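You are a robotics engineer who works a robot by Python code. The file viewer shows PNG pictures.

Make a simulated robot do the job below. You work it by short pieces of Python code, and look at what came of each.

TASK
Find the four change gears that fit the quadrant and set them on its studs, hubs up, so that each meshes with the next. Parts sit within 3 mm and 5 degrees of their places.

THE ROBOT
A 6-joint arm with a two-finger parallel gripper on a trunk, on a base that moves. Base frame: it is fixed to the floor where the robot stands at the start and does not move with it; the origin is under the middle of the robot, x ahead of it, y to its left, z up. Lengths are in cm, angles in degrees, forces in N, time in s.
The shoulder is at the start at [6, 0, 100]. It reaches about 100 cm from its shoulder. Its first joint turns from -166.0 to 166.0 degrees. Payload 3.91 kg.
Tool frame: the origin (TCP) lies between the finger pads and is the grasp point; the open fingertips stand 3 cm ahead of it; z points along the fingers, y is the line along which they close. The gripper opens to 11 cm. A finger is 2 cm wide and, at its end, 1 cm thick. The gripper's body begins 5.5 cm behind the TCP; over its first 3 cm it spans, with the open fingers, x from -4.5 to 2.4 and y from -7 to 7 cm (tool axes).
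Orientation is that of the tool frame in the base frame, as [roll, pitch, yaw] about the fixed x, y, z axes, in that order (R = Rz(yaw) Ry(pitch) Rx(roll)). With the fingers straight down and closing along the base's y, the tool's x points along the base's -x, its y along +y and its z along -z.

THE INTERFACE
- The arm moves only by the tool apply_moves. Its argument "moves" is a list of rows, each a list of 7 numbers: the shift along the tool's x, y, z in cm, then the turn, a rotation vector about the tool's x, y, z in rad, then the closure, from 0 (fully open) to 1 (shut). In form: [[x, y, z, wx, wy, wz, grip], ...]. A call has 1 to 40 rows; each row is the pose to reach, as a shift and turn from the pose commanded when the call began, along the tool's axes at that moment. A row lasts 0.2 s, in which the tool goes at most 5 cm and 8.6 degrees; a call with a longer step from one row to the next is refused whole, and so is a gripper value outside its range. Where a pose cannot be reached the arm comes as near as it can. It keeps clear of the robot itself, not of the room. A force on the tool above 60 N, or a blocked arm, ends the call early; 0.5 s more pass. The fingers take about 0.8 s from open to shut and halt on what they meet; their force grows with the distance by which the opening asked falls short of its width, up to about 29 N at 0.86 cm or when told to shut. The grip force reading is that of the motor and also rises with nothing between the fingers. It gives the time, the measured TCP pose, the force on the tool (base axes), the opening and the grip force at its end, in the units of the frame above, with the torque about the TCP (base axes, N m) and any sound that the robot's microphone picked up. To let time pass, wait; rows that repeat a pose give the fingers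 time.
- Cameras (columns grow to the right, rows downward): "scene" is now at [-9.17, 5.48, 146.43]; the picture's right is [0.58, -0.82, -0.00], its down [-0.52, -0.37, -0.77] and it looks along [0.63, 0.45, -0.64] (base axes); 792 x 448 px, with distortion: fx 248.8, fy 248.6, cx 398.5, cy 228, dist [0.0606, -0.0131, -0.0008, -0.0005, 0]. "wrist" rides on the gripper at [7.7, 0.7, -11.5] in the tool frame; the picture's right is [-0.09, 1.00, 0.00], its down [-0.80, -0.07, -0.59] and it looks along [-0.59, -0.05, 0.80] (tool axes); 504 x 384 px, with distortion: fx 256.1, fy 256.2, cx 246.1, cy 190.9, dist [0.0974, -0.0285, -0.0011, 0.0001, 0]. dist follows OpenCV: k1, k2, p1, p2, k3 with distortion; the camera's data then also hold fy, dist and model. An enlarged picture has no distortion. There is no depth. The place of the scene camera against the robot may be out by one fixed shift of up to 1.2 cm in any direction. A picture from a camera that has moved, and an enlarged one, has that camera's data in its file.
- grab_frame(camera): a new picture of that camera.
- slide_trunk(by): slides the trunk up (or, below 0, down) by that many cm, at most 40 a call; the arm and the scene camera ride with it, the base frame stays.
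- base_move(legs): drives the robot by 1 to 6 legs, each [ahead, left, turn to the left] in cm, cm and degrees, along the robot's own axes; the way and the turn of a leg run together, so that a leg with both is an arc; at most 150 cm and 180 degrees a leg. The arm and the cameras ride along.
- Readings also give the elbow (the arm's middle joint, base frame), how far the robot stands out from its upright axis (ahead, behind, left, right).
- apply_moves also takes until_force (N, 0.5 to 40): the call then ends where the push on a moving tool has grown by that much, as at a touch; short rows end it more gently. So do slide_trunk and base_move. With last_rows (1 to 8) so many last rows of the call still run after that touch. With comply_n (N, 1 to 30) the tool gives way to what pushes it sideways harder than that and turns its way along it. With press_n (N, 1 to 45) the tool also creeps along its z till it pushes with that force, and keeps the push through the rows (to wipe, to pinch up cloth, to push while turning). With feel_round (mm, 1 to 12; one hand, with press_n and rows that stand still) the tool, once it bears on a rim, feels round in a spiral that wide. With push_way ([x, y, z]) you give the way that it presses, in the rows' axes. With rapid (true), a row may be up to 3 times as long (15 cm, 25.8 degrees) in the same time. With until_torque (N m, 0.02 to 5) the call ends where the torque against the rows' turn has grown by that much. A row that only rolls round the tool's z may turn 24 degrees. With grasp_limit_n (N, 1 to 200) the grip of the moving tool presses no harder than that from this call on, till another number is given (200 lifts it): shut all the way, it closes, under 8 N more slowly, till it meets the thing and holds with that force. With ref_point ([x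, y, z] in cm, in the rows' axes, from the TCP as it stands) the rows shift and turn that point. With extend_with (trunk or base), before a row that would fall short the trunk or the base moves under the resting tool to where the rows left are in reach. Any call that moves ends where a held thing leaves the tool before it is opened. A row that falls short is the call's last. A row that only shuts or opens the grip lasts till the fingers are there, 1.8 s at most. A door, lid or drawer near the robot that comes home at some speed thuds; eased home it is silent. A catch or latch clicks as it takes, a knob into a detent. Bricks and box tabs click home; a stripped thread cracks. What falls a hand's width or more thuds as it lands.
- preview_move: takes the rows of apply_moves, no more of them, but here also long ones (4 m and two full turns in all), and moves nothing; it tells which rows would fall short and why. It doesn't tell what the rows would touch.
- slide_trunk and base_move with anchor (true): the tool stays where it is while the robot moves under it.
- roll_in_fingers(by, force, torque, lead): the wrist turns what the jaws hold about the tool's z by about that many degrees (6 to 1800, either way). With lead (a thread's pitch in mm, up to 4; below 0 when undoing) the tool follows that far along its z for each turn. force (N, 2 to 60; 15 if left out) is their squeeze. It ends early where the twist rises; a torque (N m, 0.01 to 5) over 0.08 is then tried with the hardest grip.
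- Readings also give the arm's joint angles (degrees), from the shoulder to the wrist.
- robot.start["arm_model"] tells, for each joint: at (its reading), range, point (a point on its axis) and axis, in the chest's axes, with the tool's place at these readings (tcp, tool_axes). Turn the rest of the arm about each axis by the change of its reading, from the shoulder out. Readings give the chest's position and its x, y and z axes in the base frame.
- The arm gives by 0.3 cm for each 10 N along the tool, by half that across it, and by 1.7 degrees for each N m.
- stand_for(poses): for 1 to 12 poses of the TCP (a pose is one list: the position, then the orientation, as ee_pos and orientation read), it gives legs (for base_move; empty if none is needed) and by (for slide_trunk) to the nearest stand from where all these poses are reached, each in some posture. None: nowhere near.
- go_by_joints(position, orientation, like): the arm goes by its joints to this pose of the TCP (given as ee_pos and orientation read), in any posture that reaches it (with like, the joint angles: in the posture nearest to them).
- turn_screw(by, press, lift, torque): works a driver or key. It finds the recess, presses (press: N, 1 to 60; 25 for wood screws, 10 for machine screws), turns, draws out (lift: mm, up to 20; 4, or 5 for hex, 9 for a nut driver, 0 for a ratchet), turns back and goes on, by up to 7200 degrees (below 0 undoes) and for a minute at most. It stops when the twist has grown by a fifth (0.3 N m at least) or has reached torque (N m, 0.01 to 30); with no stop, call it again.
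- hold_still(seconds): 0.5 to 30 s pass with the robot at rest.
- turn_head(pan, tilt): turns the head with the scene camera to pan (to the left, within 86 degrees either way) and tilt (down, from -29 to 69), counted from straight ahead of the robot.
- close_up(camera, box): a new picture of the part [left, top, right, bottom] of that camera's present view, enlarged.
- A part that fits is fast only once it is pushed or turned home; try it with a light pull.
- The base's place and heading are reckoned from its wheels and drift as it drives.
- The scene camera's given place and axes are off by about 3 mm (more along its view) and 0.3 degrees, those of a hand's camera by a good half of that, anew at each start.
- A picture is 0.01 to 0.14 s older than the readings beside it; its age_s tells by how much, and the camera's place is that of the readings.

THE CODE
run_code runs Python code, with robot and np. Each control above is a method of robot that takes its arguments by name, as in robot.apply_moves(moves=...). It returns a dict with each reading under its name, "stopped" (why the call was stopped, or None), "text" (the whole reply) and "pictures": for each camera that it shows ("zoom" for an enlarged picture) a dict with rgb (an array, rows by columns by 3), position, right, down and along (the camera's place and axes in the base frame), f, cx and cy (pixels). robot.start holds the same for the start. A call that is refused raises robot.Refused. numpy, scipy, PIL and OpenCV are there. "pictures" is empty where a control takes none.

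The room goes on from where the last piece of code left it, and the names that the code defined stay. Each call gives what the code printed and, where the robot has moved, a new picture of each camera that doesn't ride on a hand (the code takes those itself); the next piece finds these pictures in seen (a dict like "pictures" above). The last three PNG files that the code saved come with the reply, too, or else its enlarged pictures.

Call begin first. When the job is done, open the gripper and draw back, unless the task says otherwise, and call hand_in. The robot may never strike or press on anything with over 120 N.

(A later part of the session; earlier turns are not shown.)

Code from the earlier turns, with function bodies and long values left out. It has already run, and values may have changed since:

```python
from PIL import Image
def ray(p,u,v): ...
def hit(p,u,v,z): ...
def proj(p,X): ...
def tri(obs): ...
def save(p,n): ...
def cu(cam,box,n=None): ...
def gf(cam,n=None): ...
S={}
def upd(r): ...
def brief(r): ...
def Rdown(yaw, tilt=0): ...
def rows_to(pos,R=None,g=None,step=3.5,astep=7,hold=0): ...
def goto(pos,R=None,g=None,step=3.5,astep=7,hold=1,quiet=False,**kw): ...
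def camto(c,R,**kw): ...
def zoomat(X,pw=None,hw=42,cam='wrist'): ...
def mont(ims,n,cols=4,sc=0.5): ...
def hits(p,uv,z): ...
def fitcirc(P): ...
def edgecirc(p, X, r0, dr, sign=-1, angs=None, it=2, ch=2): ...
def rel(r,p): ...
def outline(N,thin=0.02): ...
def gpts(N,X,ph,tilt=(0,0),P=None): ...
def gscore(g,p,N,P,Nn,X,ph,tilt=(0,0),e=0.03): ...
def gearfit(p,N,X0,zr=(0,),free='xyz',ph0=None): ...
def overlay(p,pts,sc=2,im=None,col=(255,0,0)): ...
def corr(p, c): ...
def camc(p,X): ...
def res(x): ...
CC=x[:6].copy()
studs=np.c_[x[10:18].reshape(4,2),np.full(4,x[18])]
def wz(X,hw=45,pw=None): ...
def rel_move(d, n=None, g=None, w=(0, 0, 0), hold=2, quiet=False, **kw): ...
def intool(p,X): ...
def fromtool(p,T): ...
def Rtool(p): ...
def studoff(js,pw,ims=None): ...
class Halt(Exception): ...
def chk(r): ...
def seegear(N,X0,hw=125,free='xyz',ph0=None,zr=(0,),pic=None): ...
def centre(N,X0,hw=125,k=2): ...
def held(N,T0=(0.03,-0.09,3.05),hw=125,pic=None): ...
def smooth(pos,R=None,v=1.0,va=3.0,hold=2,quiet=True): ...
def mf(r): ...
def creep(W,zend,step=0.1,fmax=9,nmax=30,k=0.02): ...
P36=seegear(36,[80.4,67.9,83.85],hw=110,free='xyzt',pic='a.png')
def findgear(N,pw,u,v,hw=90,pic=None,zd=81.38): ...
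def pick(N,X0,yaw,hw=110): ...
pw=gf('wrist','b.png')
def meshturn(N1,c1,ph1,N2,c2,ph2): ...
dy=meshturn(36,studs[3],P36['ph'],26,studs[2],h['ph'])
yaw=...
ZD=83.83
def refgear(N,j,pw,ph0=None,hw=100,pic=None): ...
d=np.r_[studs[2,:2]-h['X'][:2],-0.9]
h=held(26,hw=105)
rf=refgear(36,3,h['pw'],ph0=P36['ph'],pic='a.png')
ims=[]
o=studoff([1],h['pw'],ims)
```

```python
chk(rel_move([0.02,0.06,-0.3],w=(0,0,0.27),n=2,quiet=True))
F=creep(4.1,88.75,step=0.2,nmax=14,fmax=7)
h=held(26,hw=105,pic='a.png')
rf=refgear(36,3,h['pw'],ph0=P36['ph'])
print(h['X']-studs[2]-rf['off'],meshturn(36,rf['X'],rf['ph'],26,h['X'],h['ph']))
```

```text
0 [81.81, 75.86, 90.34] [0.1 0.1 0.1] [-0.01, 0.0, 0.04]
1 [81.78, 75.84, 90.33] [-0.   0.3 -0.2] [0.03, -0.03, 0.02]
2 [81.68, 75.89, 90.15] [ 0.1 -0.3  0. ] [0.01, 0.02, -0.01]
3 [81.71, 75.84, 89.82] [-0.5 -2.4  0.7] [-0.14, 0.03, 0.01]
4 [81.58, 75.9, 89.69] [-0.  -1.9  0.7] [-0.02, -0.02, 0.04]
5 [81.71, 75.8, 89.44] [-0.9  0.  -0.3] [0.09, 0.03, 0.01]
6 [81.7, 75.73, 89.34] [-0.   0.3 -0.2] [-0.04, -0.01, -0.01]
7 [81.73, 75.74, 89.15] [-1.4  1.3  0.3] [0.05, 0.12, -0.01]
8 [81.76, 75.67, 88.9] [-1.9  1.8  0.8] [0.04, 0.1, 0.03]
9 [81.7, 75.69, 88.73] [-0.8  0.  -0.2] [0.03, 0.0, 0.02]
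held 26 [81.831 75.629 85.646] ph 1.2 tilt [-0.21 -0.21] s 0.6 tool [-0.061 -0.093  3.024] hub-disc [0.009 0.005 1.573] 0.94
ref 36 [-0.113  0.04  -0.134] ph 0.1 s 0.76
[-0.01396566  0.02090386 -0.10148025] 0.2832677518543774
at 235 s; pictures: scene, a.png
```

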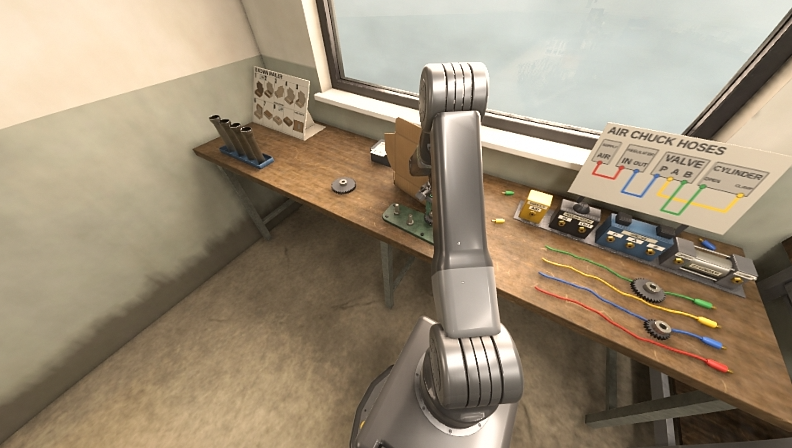

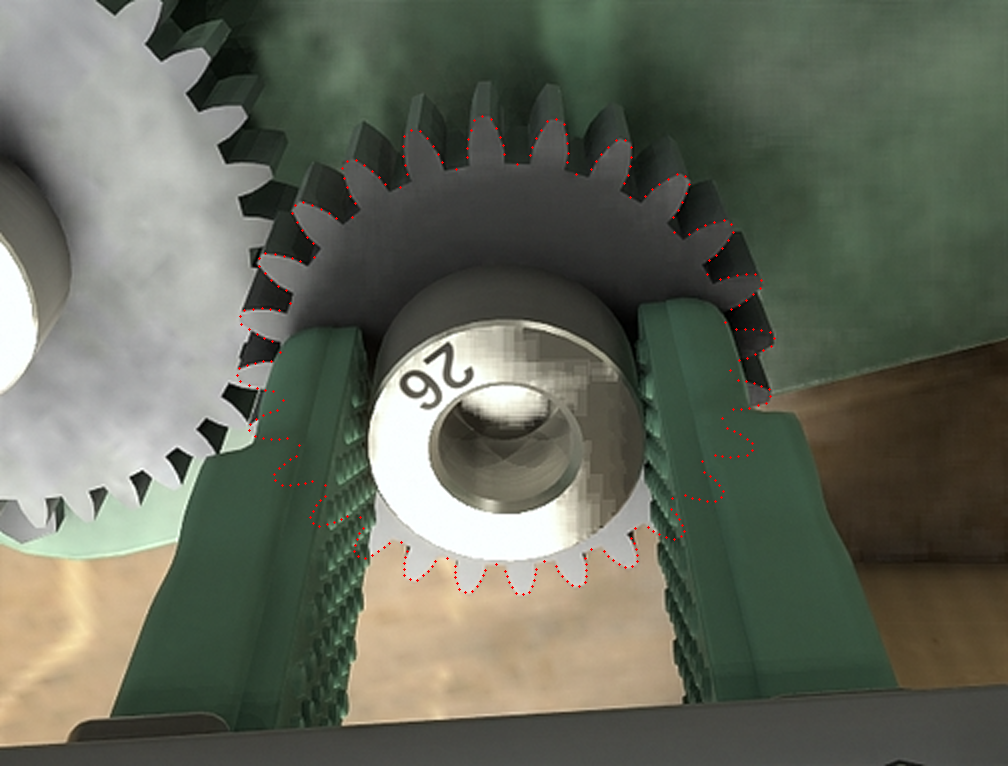

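```python
chk(rel_move([0,0,0],w=(0,0,0.2),n=1,quiet=True))
F=creep(4.1,86.3,step=0.17,nmax=14,fmax=5)
h=held(26,hw=105,pic='a.png')
rf=refgear(36,3,h['pw'],ph0=P36['ph'])
print(h['X']-rf['X'],meshturn(36,rf['X'],rf['ph'],26,h['X'],h['ph']))
```

```text
0 [81.77, 75.67, 88.49] [-0.2  1.9  0.1] [0.06, -0.01, -0.01]
1 [81.83, 75.76, 88.27] [ 0.1  0.1 -0.2] [-0.03, 0.0, 0.03]
2 [81.75, 75.87, 88.33] [-0.1 -0.6 -0.4] [-0.04, 0.03, 0.0]
3 [81.82, 75.74, 88.05] [-0.7 -0.2  0.3] [0.02, 0.05, 0.01]
4 [81.8, 75.75, 87.9] [1.7 1.7 0.3] [0.03, -0.06, -0.01]
5 [81.72, 75.74, 87.76] [1.4 3.2 0.5] [0.07, -0.03, -0.02]
6 [81.69, 75.81, 87.6] [-0.3 -0.9 -0.5] [-0.02, 0.01, 0.03]
7 [81.74, 75.82, 87.36] [-0.2 -1.9  0.6] [0.0, -0.01, 0.01]
8 [81.76, 75.77, 87.11] [-0.9  0.2 -0.6] [-0.02, 0.07, -0.01]
9 [81.73, 75.81, 86.89] [-0.7 -0.5  0.2] [-0.03, 0.02, 0.04]
10 [81.7, 75.85, 86.86] [-0.5 -1.   0.3] [-0.02, 0.0, 0.01]
11 [81.71, 75.81, 86.85] [0.2 1.8 6.3] [0.08, 0.08, 0.0]
12 [81.7, 75.81, 86.85] [0.4 0.2 7.2] [0.05, 0.05, 0.01]
held 26 [81.863 75.64  83.798] ph 1.3 tilt [-0.   -0.36] s 0.66 tool [-0.067 -0.093  3.038] hub-disc [0.01  0.007 1.587] 0.94
ref 36 [-0.06   0.079 -0.062] ph 0.18 s 0.72
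[1.46707889 7.68275346 0.02966474] 0.3667003850611103
at 251 s; pictures: scene, a.png
```

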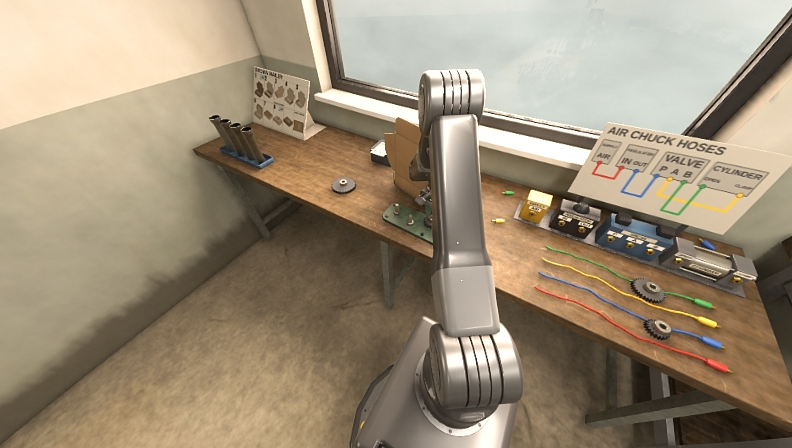

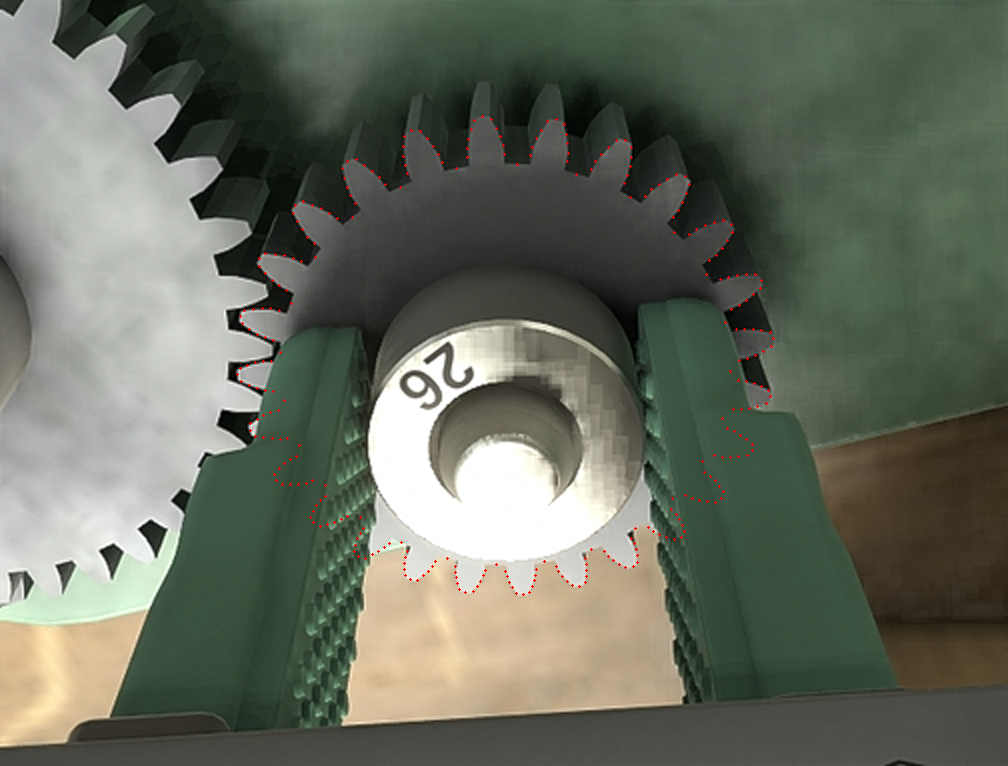

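```python
rel_move([0,0,0.08],quiet=True)
rel_move([0,0,0],g=0.55,hold=4,quiet=True)
chk(rel_move([0,0,4],n=4,quiet=True))
chk(rel_move([-2,-2,4],n=4,quiet=True))
pw=gf('wrist')
P26=refgear(26,2,pw,ph0=h['ph'],hw=90,pic='a.png'); P36=refgear(36,3,pw,ph0=P36['ph'])
chk(goto([84,50,96],Rdown(10,0),quiet=True))
chk(goto([91,6,94],Rdown(-5,0),hold=3))
pw=gf('wrist','b.png')
print(proj(corr(pw,CC),[92.8,5.6,83]))
```

```text
ref 26 [-0.165 -0.013 -0.142] ph 1.38 s 0.75
ref 36 [-0.168 -0.025 -0.123] ph 0.07 s 0.8
pos [91.29, 5.83, 94.05] ori [-179.9, -0.3, 175.2] F [0.2, 0.3, 0.5] T [-0.02, -0.01, 0.0] gap 4.97 gf 0.0 stop None j [38.7, 56.0, 0.0, 66.3, -0.2, 57.8, -20.6]
['mean force: [-0.03, -0.22, -0.16]', "joints allow a turn about the tool's z of: [190.0, -150.0]"]
[[250.02908491 128.17117331]]
at 263 s; pictures: scene, a.png, b.png
```

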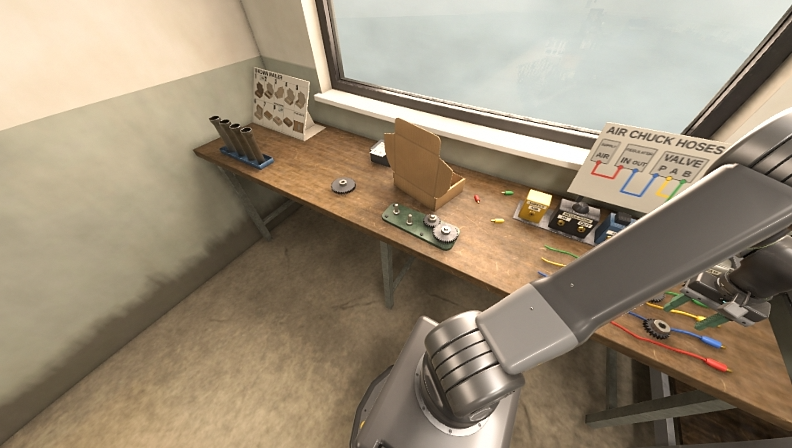

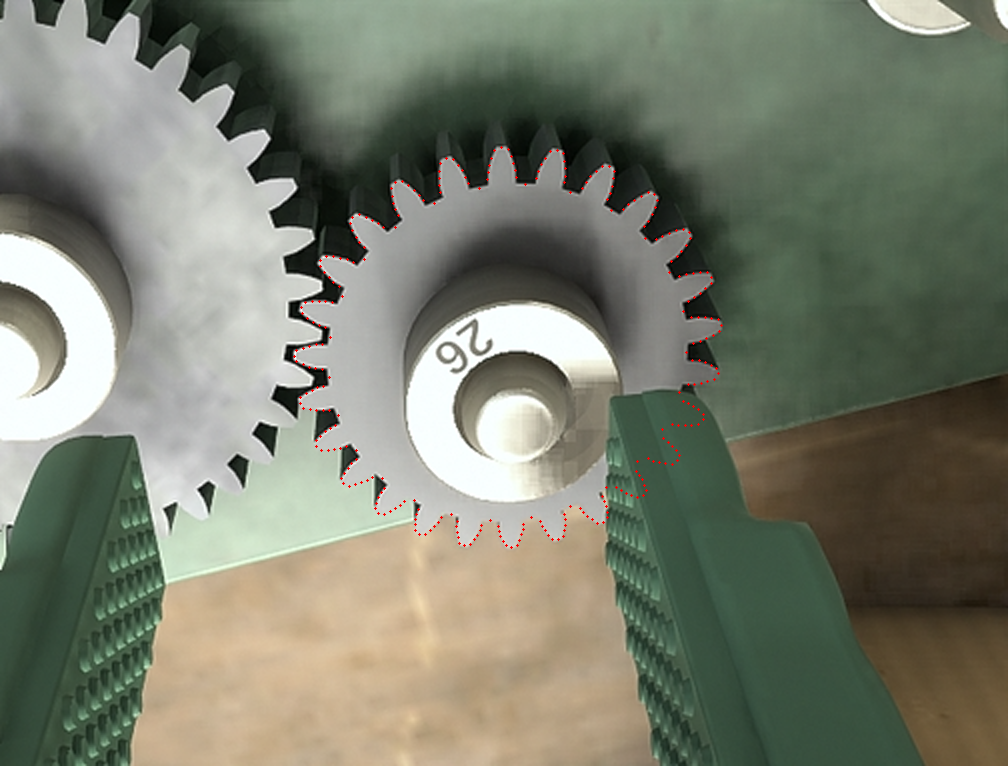

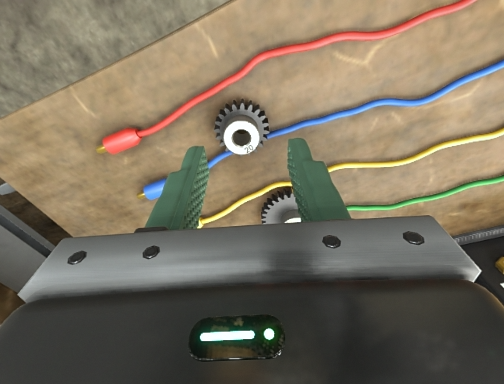

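```python
def pick(N,X0,yaw,hw=110,go=0.52):
    chk(goto([X0[0],X0[1],X0[2]+9],Rdown(yaw,0),g=0.45,step=2,hold=2,quiet=True))
    chk(goto([X0[0],X0[1],X0[2]+5.7],Rdown(yaw,0),step=1.5,hold=2,quiet=True))
    pw=gf('wrist'); u,v=proj(corr(pw,CC),np.array(X0)+[0,0,1.6])[0]
    g=findgear(N,pw,u,v,hw=hw,zd=X0[2]); assert g['s']>0.6
    d=S['R']@np.array([g['T'][0]-0.0,g['T'][1]+0.09,0]); d[2]=-(g['T'][2]-3.7)
    chk(rel_move(d,n=3,quiet=True))
    g=seegear(N,g['X'],hw,ph0=g['ph'])
    d=S['R']@np.array([g['T'][0]-0.0,g['T'][1]+0.09,0]); d[2]=0
    chk(rel_move(d,g=go,hold=4,quiet=True))
    r=rel_move([0,0,-1.0],n=10,hold=0,until_force=3,quiet=True)
    assert r['stopped']
    rel_move([0,0,0.08],quiet=True)
    g=seegear(N,g['X'],hw,ph0=g['ph'])
    assert g['T'][2]<3.25
    rel_move([0,0,0],g=0.65,hold=1,quiet=True)
    chk(rel_move([0,0,0],g=1.0,hold=6))
    chk(rel_move([0,0,1.0],n=6,hold=5))
    return held(N,hw=hw,pic='a.png')
g20=findgear(20,pw,241,137,hw=60)
h=pick(20,[g20['X'][0],g20['X'][1],81.35],-5,hw=90,go=0.61)
pw=gf('wrist','b.png')
```

```text
hub [93.62  4.63 82.98] 1.682 0.01
gear 20 [93.711  4.61  81.249] ph 6.39 tilt [-0.45 -0.48] s 0.8
hub [93.67  4.72 82.95] 1.684 0.009
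gear 20 [93.718  4.724 81.333] ph 6.5 tilt [ 0.07 -0.24] s 0.76
gear 20 [93.817  4.61  81.432] ph 6.52 tilt [0. 0.] s 0.71 tool [ 0.051 -0.009  3.746]
pos [93.62, 5.03, 84.41] ori [-179.8, -0.2, 174.7] F [0.1, -0.2, 0.5] T [0.02, 0.02, 0.01] gap 4.25 gf 0.0 stop stopped in row 10: the force on the tool changed by as much as was asked; the commanded pose now lies on the row's line, as far along as the tool got j [38.5, 67.3, 0.0, 60.8, -0.4, 51.9, -19.7]
["joints allow a turn about the tool's z of: [190.0, -150.0]", "stopped in row 10: the force on the tool changed by as much as was asked; the commanded pose now lies on the row's line, as far along as the tool got"]
gear 20 [93.825  4.623 81.412] ph 6.42 tilt [0. 0.] s 0.22 tool [-0.148 -0.308  2.84 ]
pos [93.68, 4.82, 84.58] ori [-179.6, -0.1, 174.8] F [0.4, -1.2, 1.4] T [-0.03, 0.01, -0.02] gap 3.37 gf 29.3 stop None j [38.5, 67.2, 0.0, 61.0, -0.5, 51.7, -19.6]
['mean force: [-0.17, -0.42, 0.29]', "joints allow a turn about the tool's z of: [190.0, -150.0]"]
pos [93.51, 4.85, 85.47] ori [-179.6, -0.1, 174.8] F [0.2, -0.2, -2.8] T [-0.04, 0.0, 0.0] gap 3.37 gf 29.1 stop None j [38.5, 66.1, 0.0, 61.2, -0.6, 52.4, -19.7]
['mean force: [0.08, -0.12, -2.58]', "joints allow a turn about the tool's z of: [190.0, -150.0]"]
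held 20 [93.734  4.707 82.532] ph 6.73 tilt [-0.03 -0.91] s 0.49 tool [-3.000e-03 -8.300e-02  3.035e+00] hub-disc [-0.011  0.004  1.586] 0.93
at 277 s; pictures: scene, a.png, b.png
```

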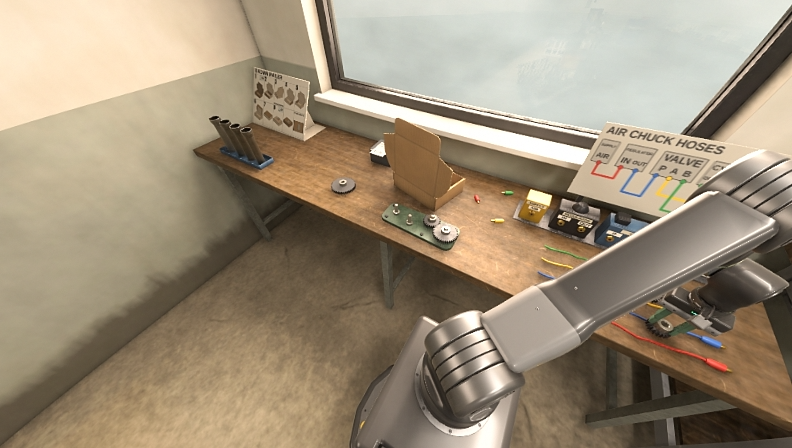

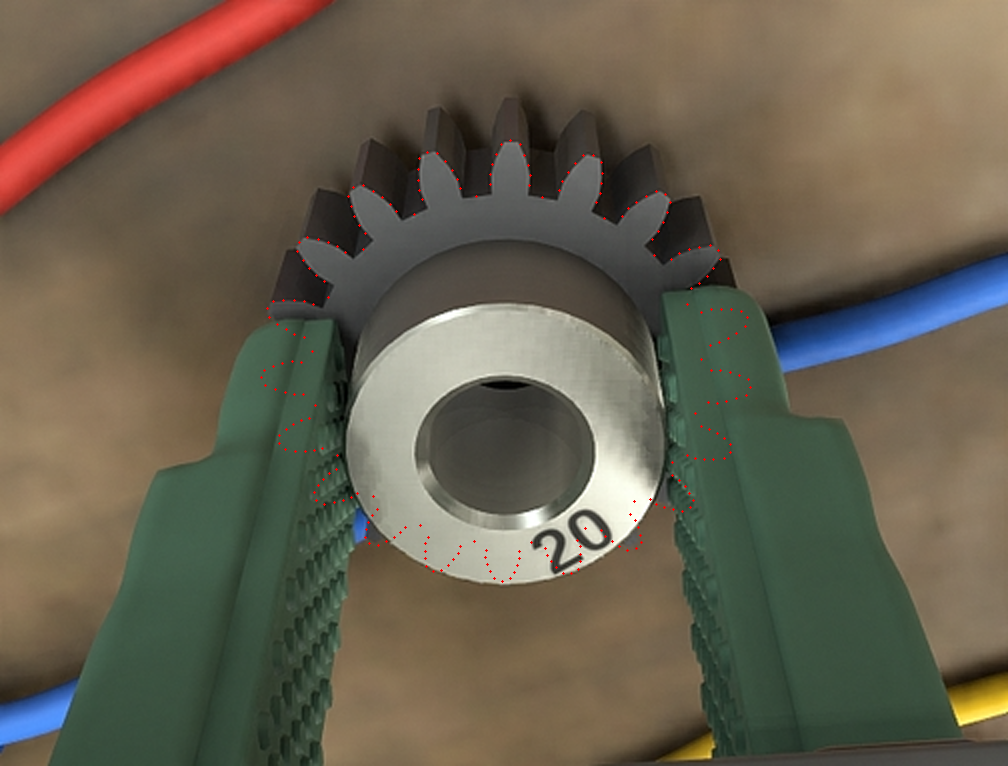

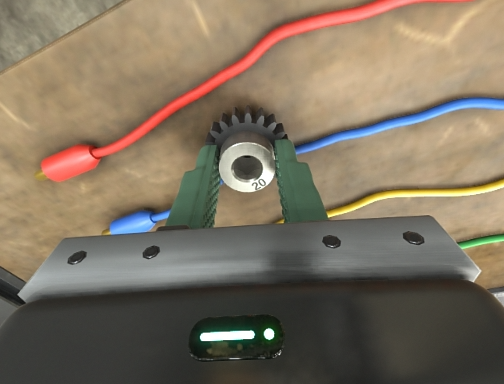

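```python
ph44=np.radians(meshturn(26,studs[2],P26['ph'],44,studs[1],0))
dy=meshturn(44,studs[1],ph44,20,studs[0],h['ph']); yaw=-5.2+dy
while yaw<-4: yaw+=18
print(np.degrees(ph44),dy,yaw)
smooth([S['pos'][0],S['pos'][1],87.5],v=0.6)
smooth([83,54,87.5],Rdown(yaw,0),v=2.0)
smooth([80,58,92],Rdown(yaw,0),v=0.9)
smooth([studs[0,0],studs[0,1],91.6],Rdown(yaw,0),v=1.6,quiet=False)
h=held(20,hw=90)
save(h['pw'],'a.png')
ims=[];o=studoff([1],h['pw'],ims); mont(ims,'b.png',1,1)
print(h['X']-studs[0],'vs s2',h['X']-studs[0]-o[0], meshturn(44,studs[1],ph44,20,studs[0],h['ph']))
```

```text
-0.35566905160971435 5.439287465651887 0.23928746565188685
pos [76.52, 90.4, 91.66] ori [-180.0, 0.0, -179.5] F [0.3, 0.6, -3.0] T [0.01, -0.01, -0.03] gap 3.37 gf 28.8 stop None j [-47.3, 61.3, 0.0, 59.4, -0.1, 59.1, 60.0]
['mean force: [-0.03, 0.23, -2.89]', "joints allow a turn about the tool's z of: [110.0, -230.0]"]
held 20 [76.551 90.277 88.487] ph 12.37 tilt [1.48 1.26] s 0.35 tool [-0.016 -0.102  3.12 ] hub-disc [-0.023  0.016  1.67 ] 0.94
stud 1 [ 0.007 -0.066  0.   ] 0.569 0.0147
[-0.22097474 -0.02576021  2.60504953] vs s2 [-0.22754725  0.0399189   2.60504953] -0.1920717104915397
at 297 s; pictures: scene, a.png, b.png
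```

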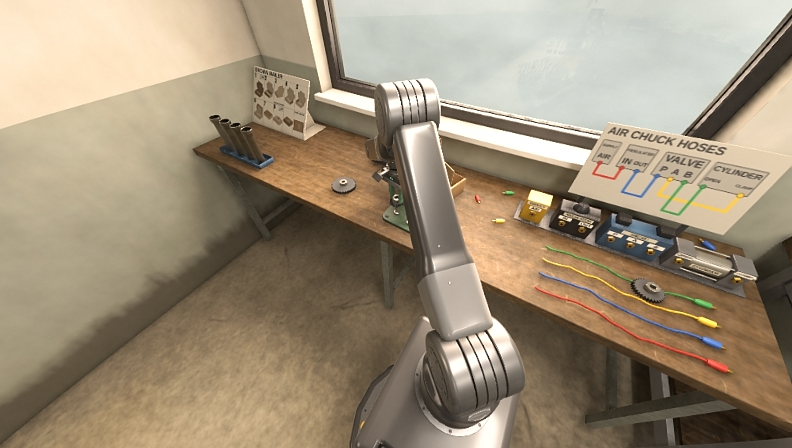

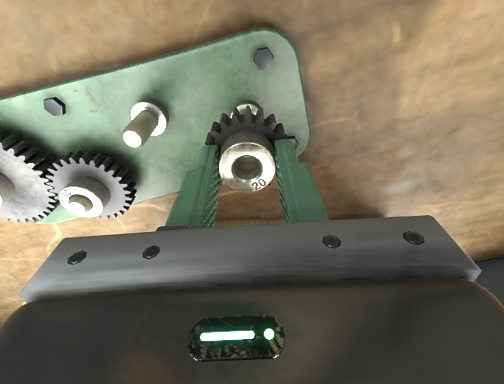

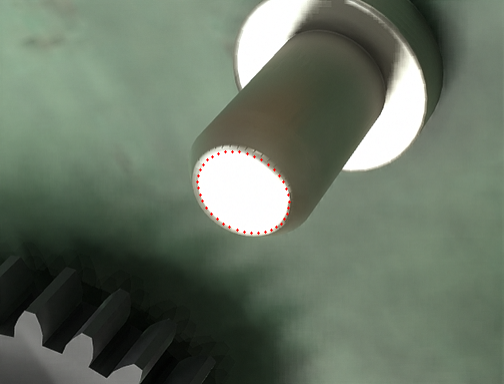

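```python
chk(rel_move([0.22,-0.03,-0.9],w=(0,0,-0.15),n=3,quiet=True))
F=creep(2.8,86.3,step=0.2,nmax=26,fmax=4.5)
h=held(20,hw=90,pic='a.png')
rf=refgear(26,2,h['pw'],ph0=P26['ph'],hw=70)
print(h['X']-studs[0]-rf['off'],h['X'][2]-rf['X'][2])
```

```text
0 [76.8, 90.48, 90.52] [-0.1 -0.2 -0.2] [-0.03, -0.03, 0.0]
1 [76.77, 90.5, 90.34] [-0.1 -0.1 -0.2] [-0.05, -0.04, -0.01]
2 [76.79, 90.47, 90.26] [-1.7 -1.5  1.9] [-0.08, 0.13, -0.01]
3 [76.77, 90.39, 89.93] [-3.  -0.2  0.8] [-0.03, 0.16, -0.02]
4 [76.78, 90.44, 89.63] [-2.9  0.6  0.7] [0.02, 0.08, 0.0]
5 [76.69, 90.4, 89.51] [-1.  -0.7  0.3] [-0.02, 0.05, -0.02]
6 [76.71, 90.48, 89.28] [1.7 0.8 0.4] [-0.01, -0.13, -0.02]
7 [76.62, 90.43, 88.99] [ 1.3 -0.8 -0. ] [-0.05, 0.0, 0.0]
8 [76.58, 90.33, 88.96] [2.5 0.1 0.5] [0.0, -0.1, -0.03]
9 [76.8, 90.3, 88.68] [1.6 2.2 0.1] [0.05, -0.06, 0.0]
10 [76.72, 90.27, 88.5] [-2.6  0.6  0.3] [0.01, 0.08, 0.03]
11 [76.62, 90.47, 88.23] [-0.8 -0.2 -0.5] [-0.02, 0.02, 0.05]
12 [76.66, 90.44, 88.13] [-0.1 -1.3 -0.1] [-0.05, 0.01, 0.01]
13 [76.67, 90.39, 87.79] [ 0.  -1.6  0.2] [-0.09, -0.02, -0.01]
14 [76.78, 90.35, 87.69] [-1.8 -0.1 -0.3] [0.01, 0.06, -0.01]
15 [76.68, 90.33, 87.46] [-2.7  1.   0.9] [-0.01, 0.06, 0.01]
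16 [76.72, 90.41, 87.31] [-0.8 -0.3 -0.1] [-0.01, 0.03, 0.03]
17 [76.69, 90.38, 87.06] [-0.4  2.   0.4] [0.02, -0.05, 0.01]
18 [76.74, 90.4, 86.86] [1.8 2.  0.6] [0.05, -0.11, -0.02]
19 [76.74, 90.42, 86.82] [ 0.1 -0.8  5.2] [-0.01, -0.07, -0.07]
held 20 [76.639 90.27  83.634] ph 12.13 tilt [1.41 0.58] s 0.33 tool [ 0.006 -0.089  3.071] hub-disc [0.033 0.007 1.619] 0.96
ref 26 [-0.166  0.052 -0.219] ph 1.09 s 0.64
[ 0.03304482 -0.084769   -2.02895362] 0.02308332793231216
at 321 s; pictures: scene, a.png
```

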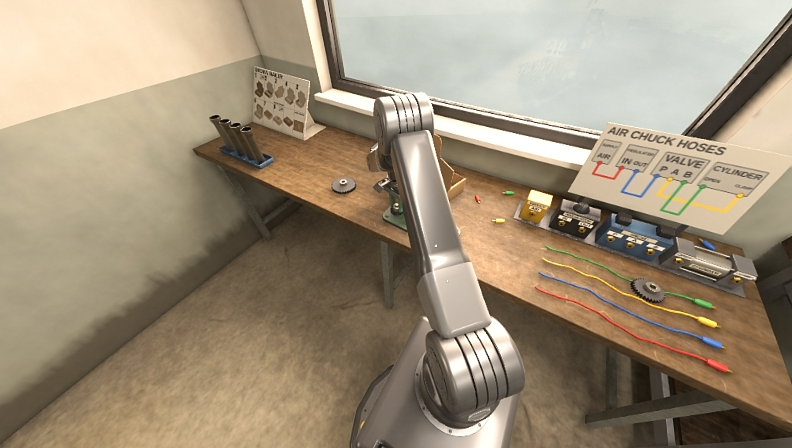

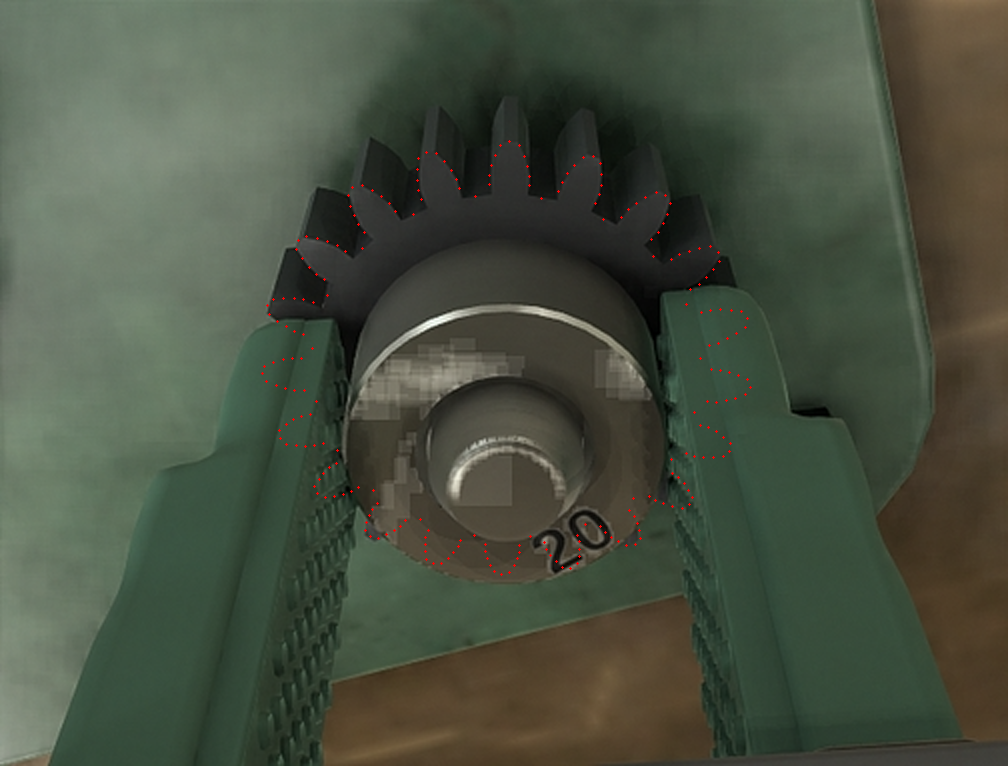

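```python
rel_move([0,0,0.06],quiet=True)
rel_move([0,0,0],g=0.55,hold=4,quiet=True)
chk(rel_move([0,0,4],n=4,quiet=True))
chk(goto([78,83,95],Rdown(0,0),g=0.0,hold=5,quiet=True))
pw=gf('wrist','a.png')
P20=refgear(20,0,pw,ph0=h['ph'],hw=60); P26=refgear(26,2,pw,ph0=P26['ph'],hw=70); o=studoff([1],pw)
a=meshturn(26,studs[2],P26['ph'],44,studs[1],0); b=meshturn(20,studs[0],P20['ph'],44,studs[1],0); print('44 phase wanted',a,b)
chk(goto([72,76,101],Rdown(10,0),quiet=True))
r=upd(robot.base_move(legs=[[0,36,0]])); print(r['text'])
robot.turn_head(pan=-15,tilt=50)
pw=gf('wrist','b.png')
```

```text
ref 20 [ 0.034  0.084 -0.171] ph 11.88 s 0.69
ref 26 [-0.042  0.156 -0.138] ph 1.04 s 0.76
stud 1 [0.094 0.088 0.   ] 0.571 0.009
44 phase wanted -0.1584274459867691 -0.22117396119355381
clock: 329.7
ee_pos: [63.73, 112.34, 100.7]
orientation: [179.8, -0.1, -169.9]
ft_force: [-0.1, 0.2, 0.7]
ft_torque: [0.01, -0.02, 0.01]
finger_gap: 10.99
grip_force: 0.1
joint angles: [-43.6, 39.2, 0.0, 86.5, 0.2, 54.1, 46.5]
elbow: [43.91, 93.75, 146.47]
trunk travel left (down, up): [-51.5, 2.5]
robot x, y, heading: [25.08, 72.94, 12.8]
stands out: [51.5, 28.0, 40.1, 28.0]
chest position: [25.27, 73.02, 110.03]
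chest axes: [[0.9738, 0.2273, -0.0008], [-0.2273, 0.9738, -0.0007], [0.0006, 0.0009, 1.0]]
head pan, tilt: [30.1, 47.9]
at 331 s; pictures: scene, a.png, b.png
```

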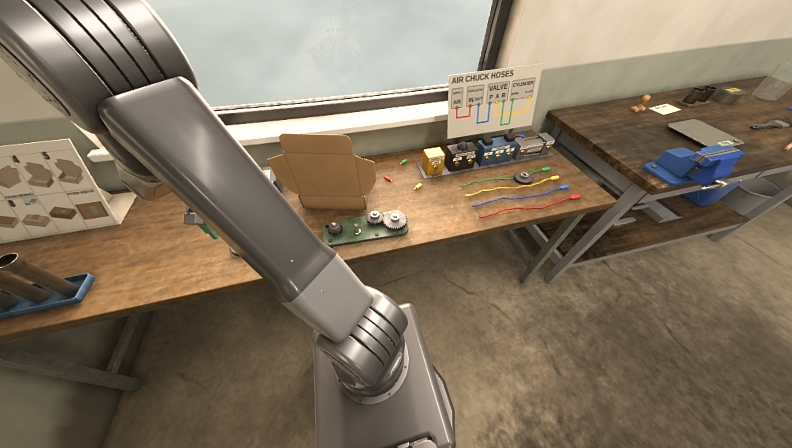

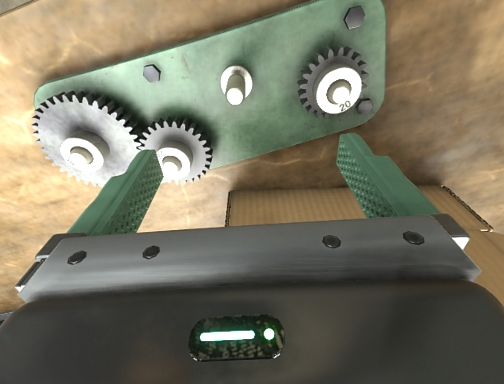

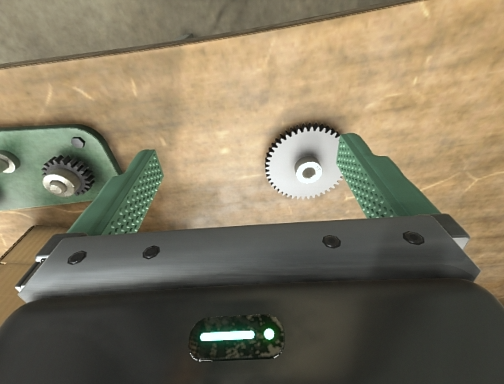

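```python
g44=findgear(44,pw,308,173,hw=70)
chk(goto([73,100,98],Rdown(5,0),quiet=True))
chk(goto([76,82,97],Rdown(0,0),hold=4))
pw=gf('wrist','a.png')
print(proj(corr(pw,CC),studs).round())
```

```text
hub [ 73.49 121.58  82.98] 1.673 0.009
gear 44 [ 73.487 121.583  81.404] ph 7.28 tilt [ 0.09 -0.08] s 0.79
pos [75.9, 82.04, 97.12] ori [179.8, -0.1, -179.9] F [0.0, 0.8, -0.7] T [-0.02, -0.01, 0.0] gap 10.99 gf 0.1 stop None j [-4.8, 38.8, 0.0, 96.1, 0.1, 45.1, 17.7]
['mean force: [0.05, -0.6, 0.16]', "joints allow a turn about the tool's z of: [150.0, -190.0]"]
[[343. 112.]
 [251. 113.]
 [192. 174.]
 [112. 167.]]
at 335 s; pictures: scene, a.png
```

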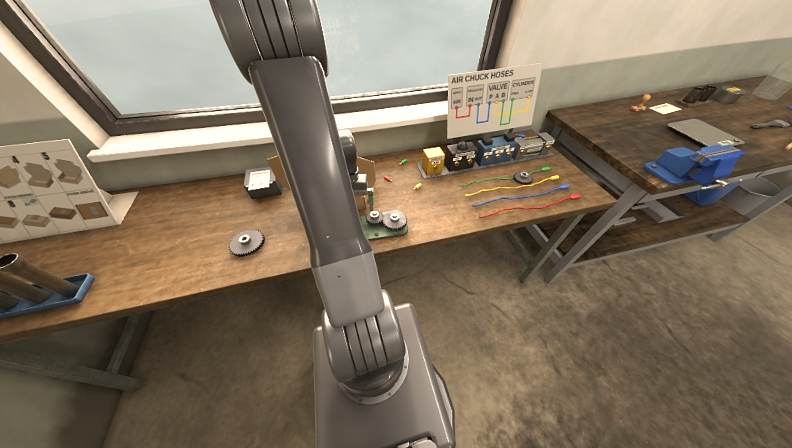

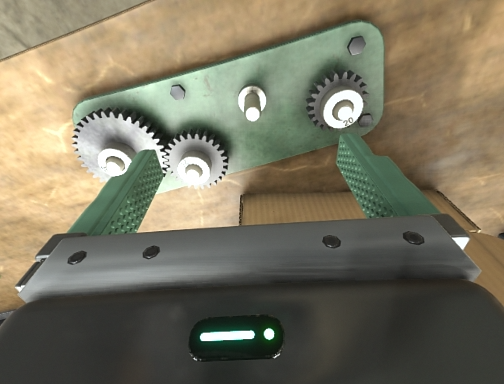

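```python
P20=refgear(20,0,pw,ph0=P20['ph'],hw=55); P26=refgear(26,2,pw,ph0=P26['ph'],hw=65); o=studoff([1],pw)
a=meshturn(26,studs[2],P26['ph'],44,studs[1],0); b=meshturn(20,studs[0],P20['ph'],44,studs[1],0); print('44 phase wanted',a,b)
S2=studs[1]+o[0]
chk(goto([73,105,96],Rdown(5,0),quiet=True))
h=pick(44,[g44['X'][0],g44['X'][1],81.38],3,hw=150)
r=chk(robot.hold_still(seconds=3)); brief(r)
chk(rel_move([0,0,0.8],n=2,hold=2,quiet=True)); chk(rel_move([0,0,-0.8],n=2,hold=2,quiet=True))
h=held(44,hw=150,pic='a.png')
```

```text
ref 20 [ 0.015  0.113 -0.143] ph 11.83 s 0.71
ref 26 [-0.116  0.147  0.028] ph 1.12 s 0.82
stud 1 [0.104 0.103 0.   ] 0.577 0.0072
44 phase wanted -0.20534306806394848 -0.19920229300660336
hub [ 73.43 121.6   82.98] 1.672 0.012
gear 44 [ 73.435 121.597  81.391] ph 7.33 tilt [-0.1 -0.2] s 0.76
gear 44 [ 73.463 121.618  81.29 ] ph 7.26 tilt [0. 0.] s 0.76 tool [ 0.105 -0.134  3.727]
pos [73.41, 121.63, 84.39] ori [179.9, 0.1, -176.9] F [0.1, 0.3, 0.8] T [0.0, 0.03, -0.01] gap 5.32 gf 0.1 stop stopped in row 10: the force on the tool changed by as much as was asked; the commanded pose now lies on the row's line, as far along as the tool got j [-40.9, 67.4, 0.0, 60.6, -0.1, 51.9, 51.1]
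["joints allow a turn about the tool's z of: [120.0, -220.0]", "stopped in row 10: the force on the tool changed by as much as was asked; the commanded pose now lies on the row's line, as far along as the tool got"]
gear 44 [ 73.358 121.522  81.325] ph 7.26 tilt [0. 0.] s 0.73 tool [ 0.019 -0.065  3.102]
pos [73.38, 121.79, 84.41] ori [-179.9, 0.0, -176.9] F [-0.2, -0.5, 0.3] T [-0.12, -0.03, 0.05] gap 3.35 gf 29.5 stop None j [-41.0, 67.4, 0.0, 60.4, -0.1, 52.2, 51.1]
['mean force: [0.06, 0.46, 0.36]', "joints allow a turn about the tool's z of: [120.0, -220.0]"]
pos [73.47, 121.94, 85.53] ori [179.9, -0.1, -176.9] F [-0.2, -0.3, -10.5] T [-0.03, -0.02, -0.01] gap 3.35 gf 28.9 stop None j [-40.9, 66.4, 0.0, 60.4, 0.2, 53.0, 50.8]
['mean force: [-0.14, 0.19, -10.14]', "joints allow a turn about the tool's z of: [120.0, -220.0]"]
held 44 [ 73.539 121.69   82.326] ph 7.23 tilt [ 0.15 -0.02] s 0.75 tool [-0.013 -0.095  3.104] hub-disc [-0.013 -0.004  1.653] 0.91
pos [73.47, 121.94, 85.52] ori [179.9, -0.1, -176.9] F [0.4, -0.4, -10.1] T [0.02, -0.01, 0.01] gap 3.35 gf 29.2 stop None j [-40.9, 66.4, 0.0, 60.4, 0.2, 53.0, 50.8]
['mean force: [-0.07, 0.02, -10.21]']
held 44 [ 73.597 121.633  82.425] ph 7.27 tilt [ 0.24 -0.  ] s 0.77 tool [-0.013 -0.096  3.103] hub-disc [-0.004  0.     1.652] 0.9
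at 356 s; pictures: scene, a.png
```

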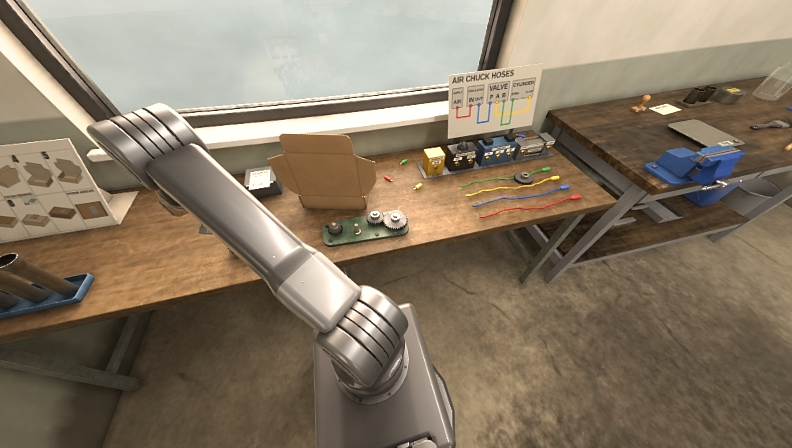

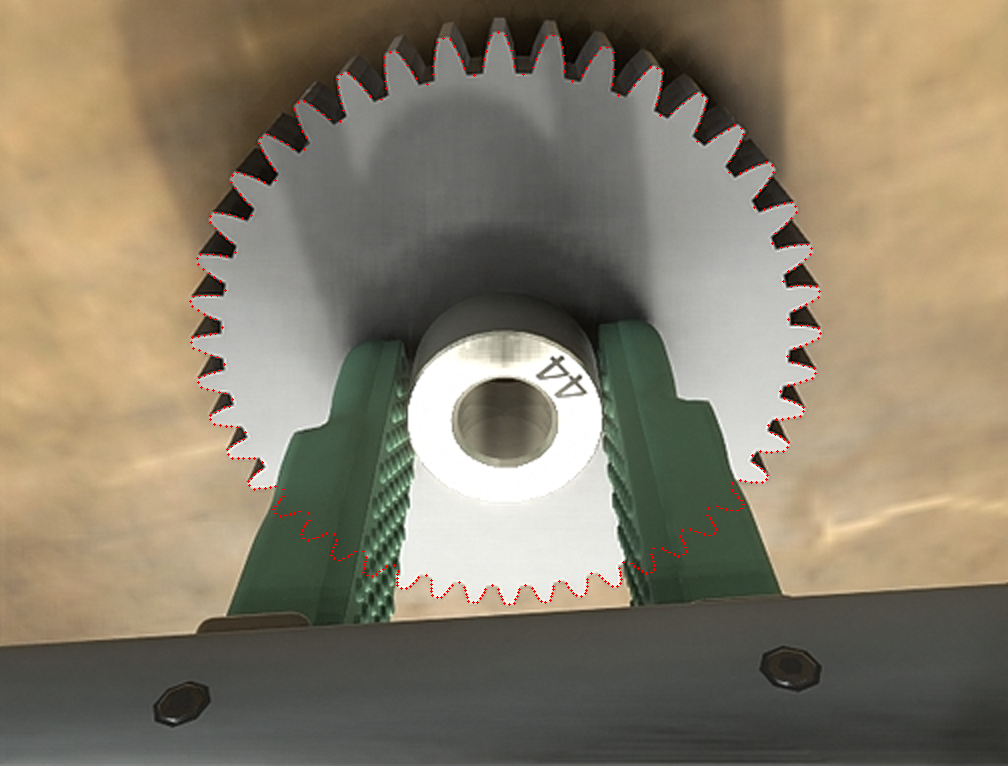

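```python
dy=meshturn(26,studs[2],P26['ph'],44,studs[1],h['ph']); yaw=3.1+dy; print(dy)
smooth([74.5,104,85.6],Rdown(yaw,0),v=1.0)
smooth([74.5,104,91.4],Rdown(yaw,0),v=0.5)
h=held(44,hw=150); assert h['T'][2]<3.3
smooth([S2[0],S2[1]+0.09,91.2],Rdown(yaw,0),v=1.0,hold=3,quiet=False)
h=held(44,hw=150)
r20=refgear(20,0,h['pw'],ph0=P20['ph'],hw=70,pic='a.png'); r26=refgear(26,2,h['pw'],ph0=P26['ph'],hw=75,pic='b.png')
print(h['X']-S2,h['X']-studs[1]-r20['off'],h['X']-studs[1]-r26['off'])
print(meshturn(26,studs[2],r26['ph'],44,studs[1],h['ph']),meshturn(20,studs[0],r20['ph'],44,studs[1],h['ph']))
save(h['pw'],'c.png')
```

```text
0.7099764959346156
held 44 [ 74.402 103.804  88.421] ph 7.85 tilt [ 0.12 -0.33] s 0.72 tool [-0.017 -0.097  3.106] hub-disc [-0.04  -0.004  1.655] 0.93
pos [76.25, 82.48, 91.21] ori [-179.9, 0.1, -175.9] F [0.2, -0.3, -9.4] T [0.01, 0.0, -0.03] gap 3.35 gf 28.9 stop None j [-5.2, 45.8, 0.0, 96.8, -0.1, 37.1, 14.4]
['mean force: [-0.06, -0.03, -10.59]', "joints allow a turn about the tool's z of: [150.0, -180.0]"]
held 44 [76.361 82.166 88.198] ph 0.06 tilt [ 0.12 -0.28] s 0.71 tool [-0.013 -0.095  3.098] hub-disc [-0.036 -0.004  1.649] 0.93
ref 20 [ 0.167  0.083 -0.118] ph 12.7 s 0.42
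ref 26 [ 0.035  0.088 -0.021] ph 2.04 s 0.36
[ 0.17394244 -0.16323177  2.3160832 ] [ 0.11097104 -0.14300842  2.43430598] [ 0.24260609 -0.1482752   2.33670321]
-0.807831036370123 -0.6543311036161725
at 374 s; pictures: scene, a.png, b.png, c.png
```

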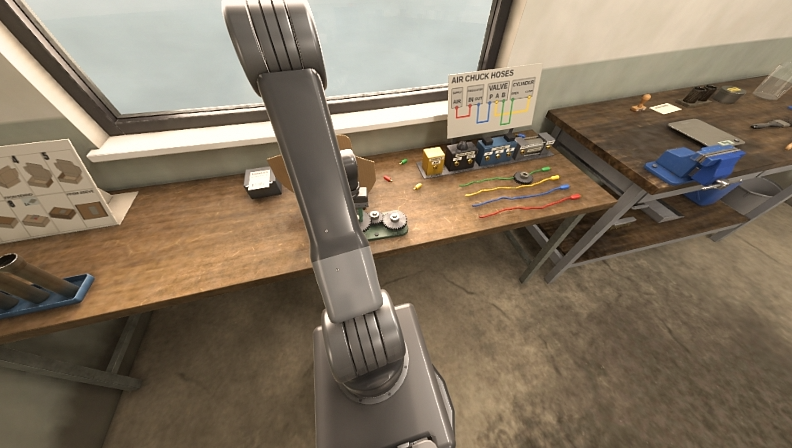

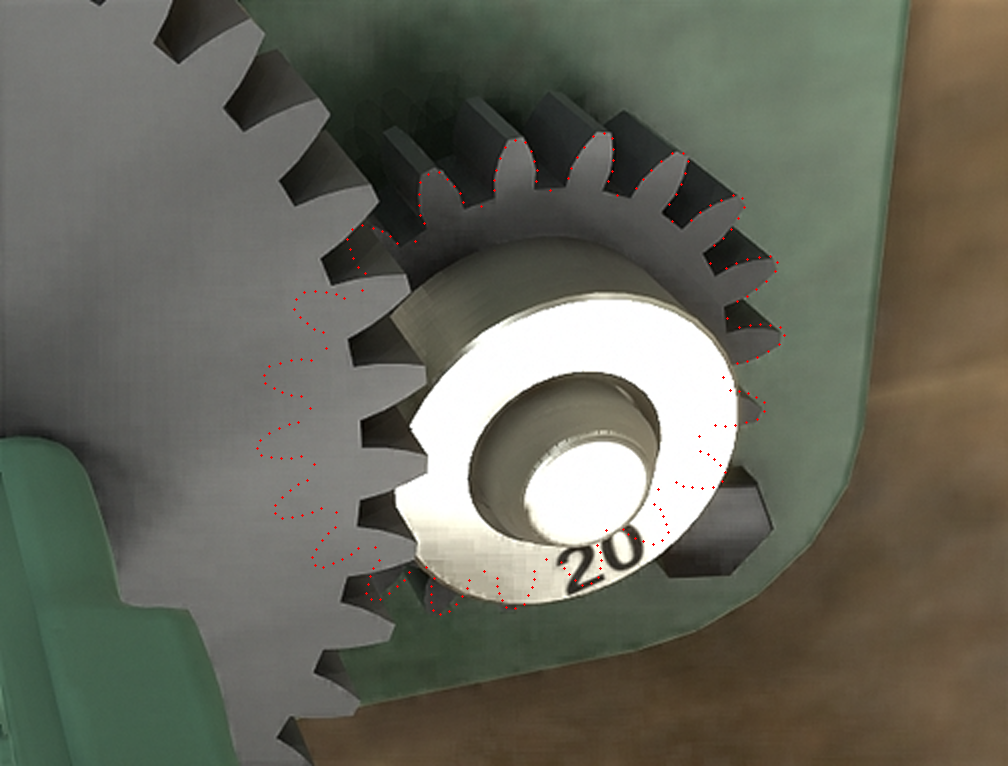

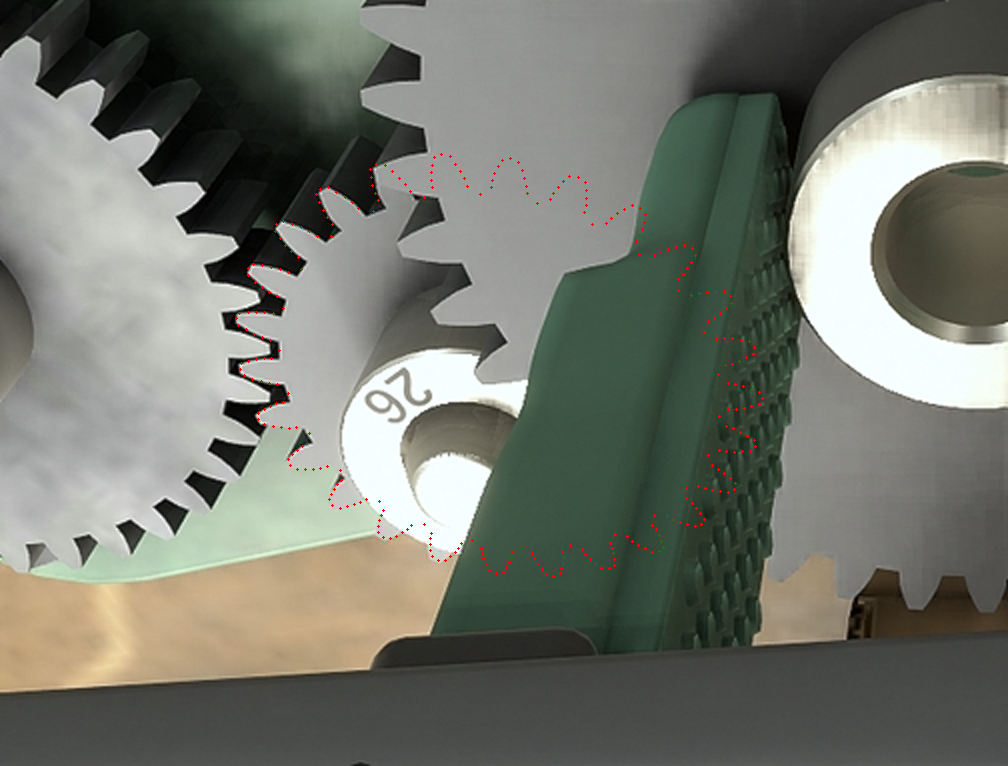

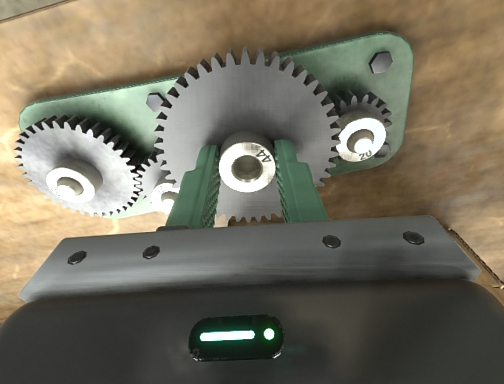

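```python
chk(rel_move([-0.17,0.15,-0.5],w=(0,0,-0.28),n=3,quiet=True))
F=creep(10.3,88.85,step=0.18,nmax=16,fmax=7)
h=held(44,hw=150,pic='a.png')
print(meshturn(26,studs[2],P26['ph'],44,studs[1],h['ph']),meshturn(20,studs[0],P20['ph'],44,studs[1],h['ph']))
```

```text
0 [76.03, 82.57, 90.6] [ 0.4 -0.1 -0.1] [0.02, -0.02, 0.01]
1 [76.01, 82.66, 90.44] [ 0.2  0.2 -0.1] [0.0, 0.03, -0.02]
2 [76.07, 82.56, 90.33] [-0.2  0.1  0.1] [0.03, 0.02, -0.01]
3 [76.06, 82.57, 89.98] [ 0.1  0.2 -0.3] [-0.02, -0.02, 0.03]
4 [76.05, 82.48, 89.89] [ 2.8 -2.7  0.9] [-0.14, -0.08, 0.01]
5 [76.04, 82.47, 89.75] [ 0.7 -0.4  0.1] [0.0, -0.02, 0.0]
6 [76.13, 82.44, 89.56] [0.5 1.  0.5] [0.03, -0.03, 0.01]
7 [76.07, 82.45, 89.33] [ 0.4  0.3 -0.3] [-0.03, -0.05, 0.0]
8 [76.1, 82.58, 89.36] [ 0.5 -1.1  0.3] [-0.06, -0.02, 0.01]
9 [76.09, 82.43, 89.02] [0.1 0.5 0.1] [0.03, 0.02, -0.01]
10 [76.2, 82.51, 88.78] [0.4 2.3 1.2] [0.11, -0.03, 0.04]
held 44 [76.112 82.213 85.692] ph 7.75 tilt [ 0.04 -0.37] s 0.64 tool [-0.012 -0.097  3.106] hub-disc [-4.300e-02  1.000e-03  1.656e+00] 0.93
0.22838713220156526 0.23452790725895395
at 388 s; pictures: scene, a.png
```

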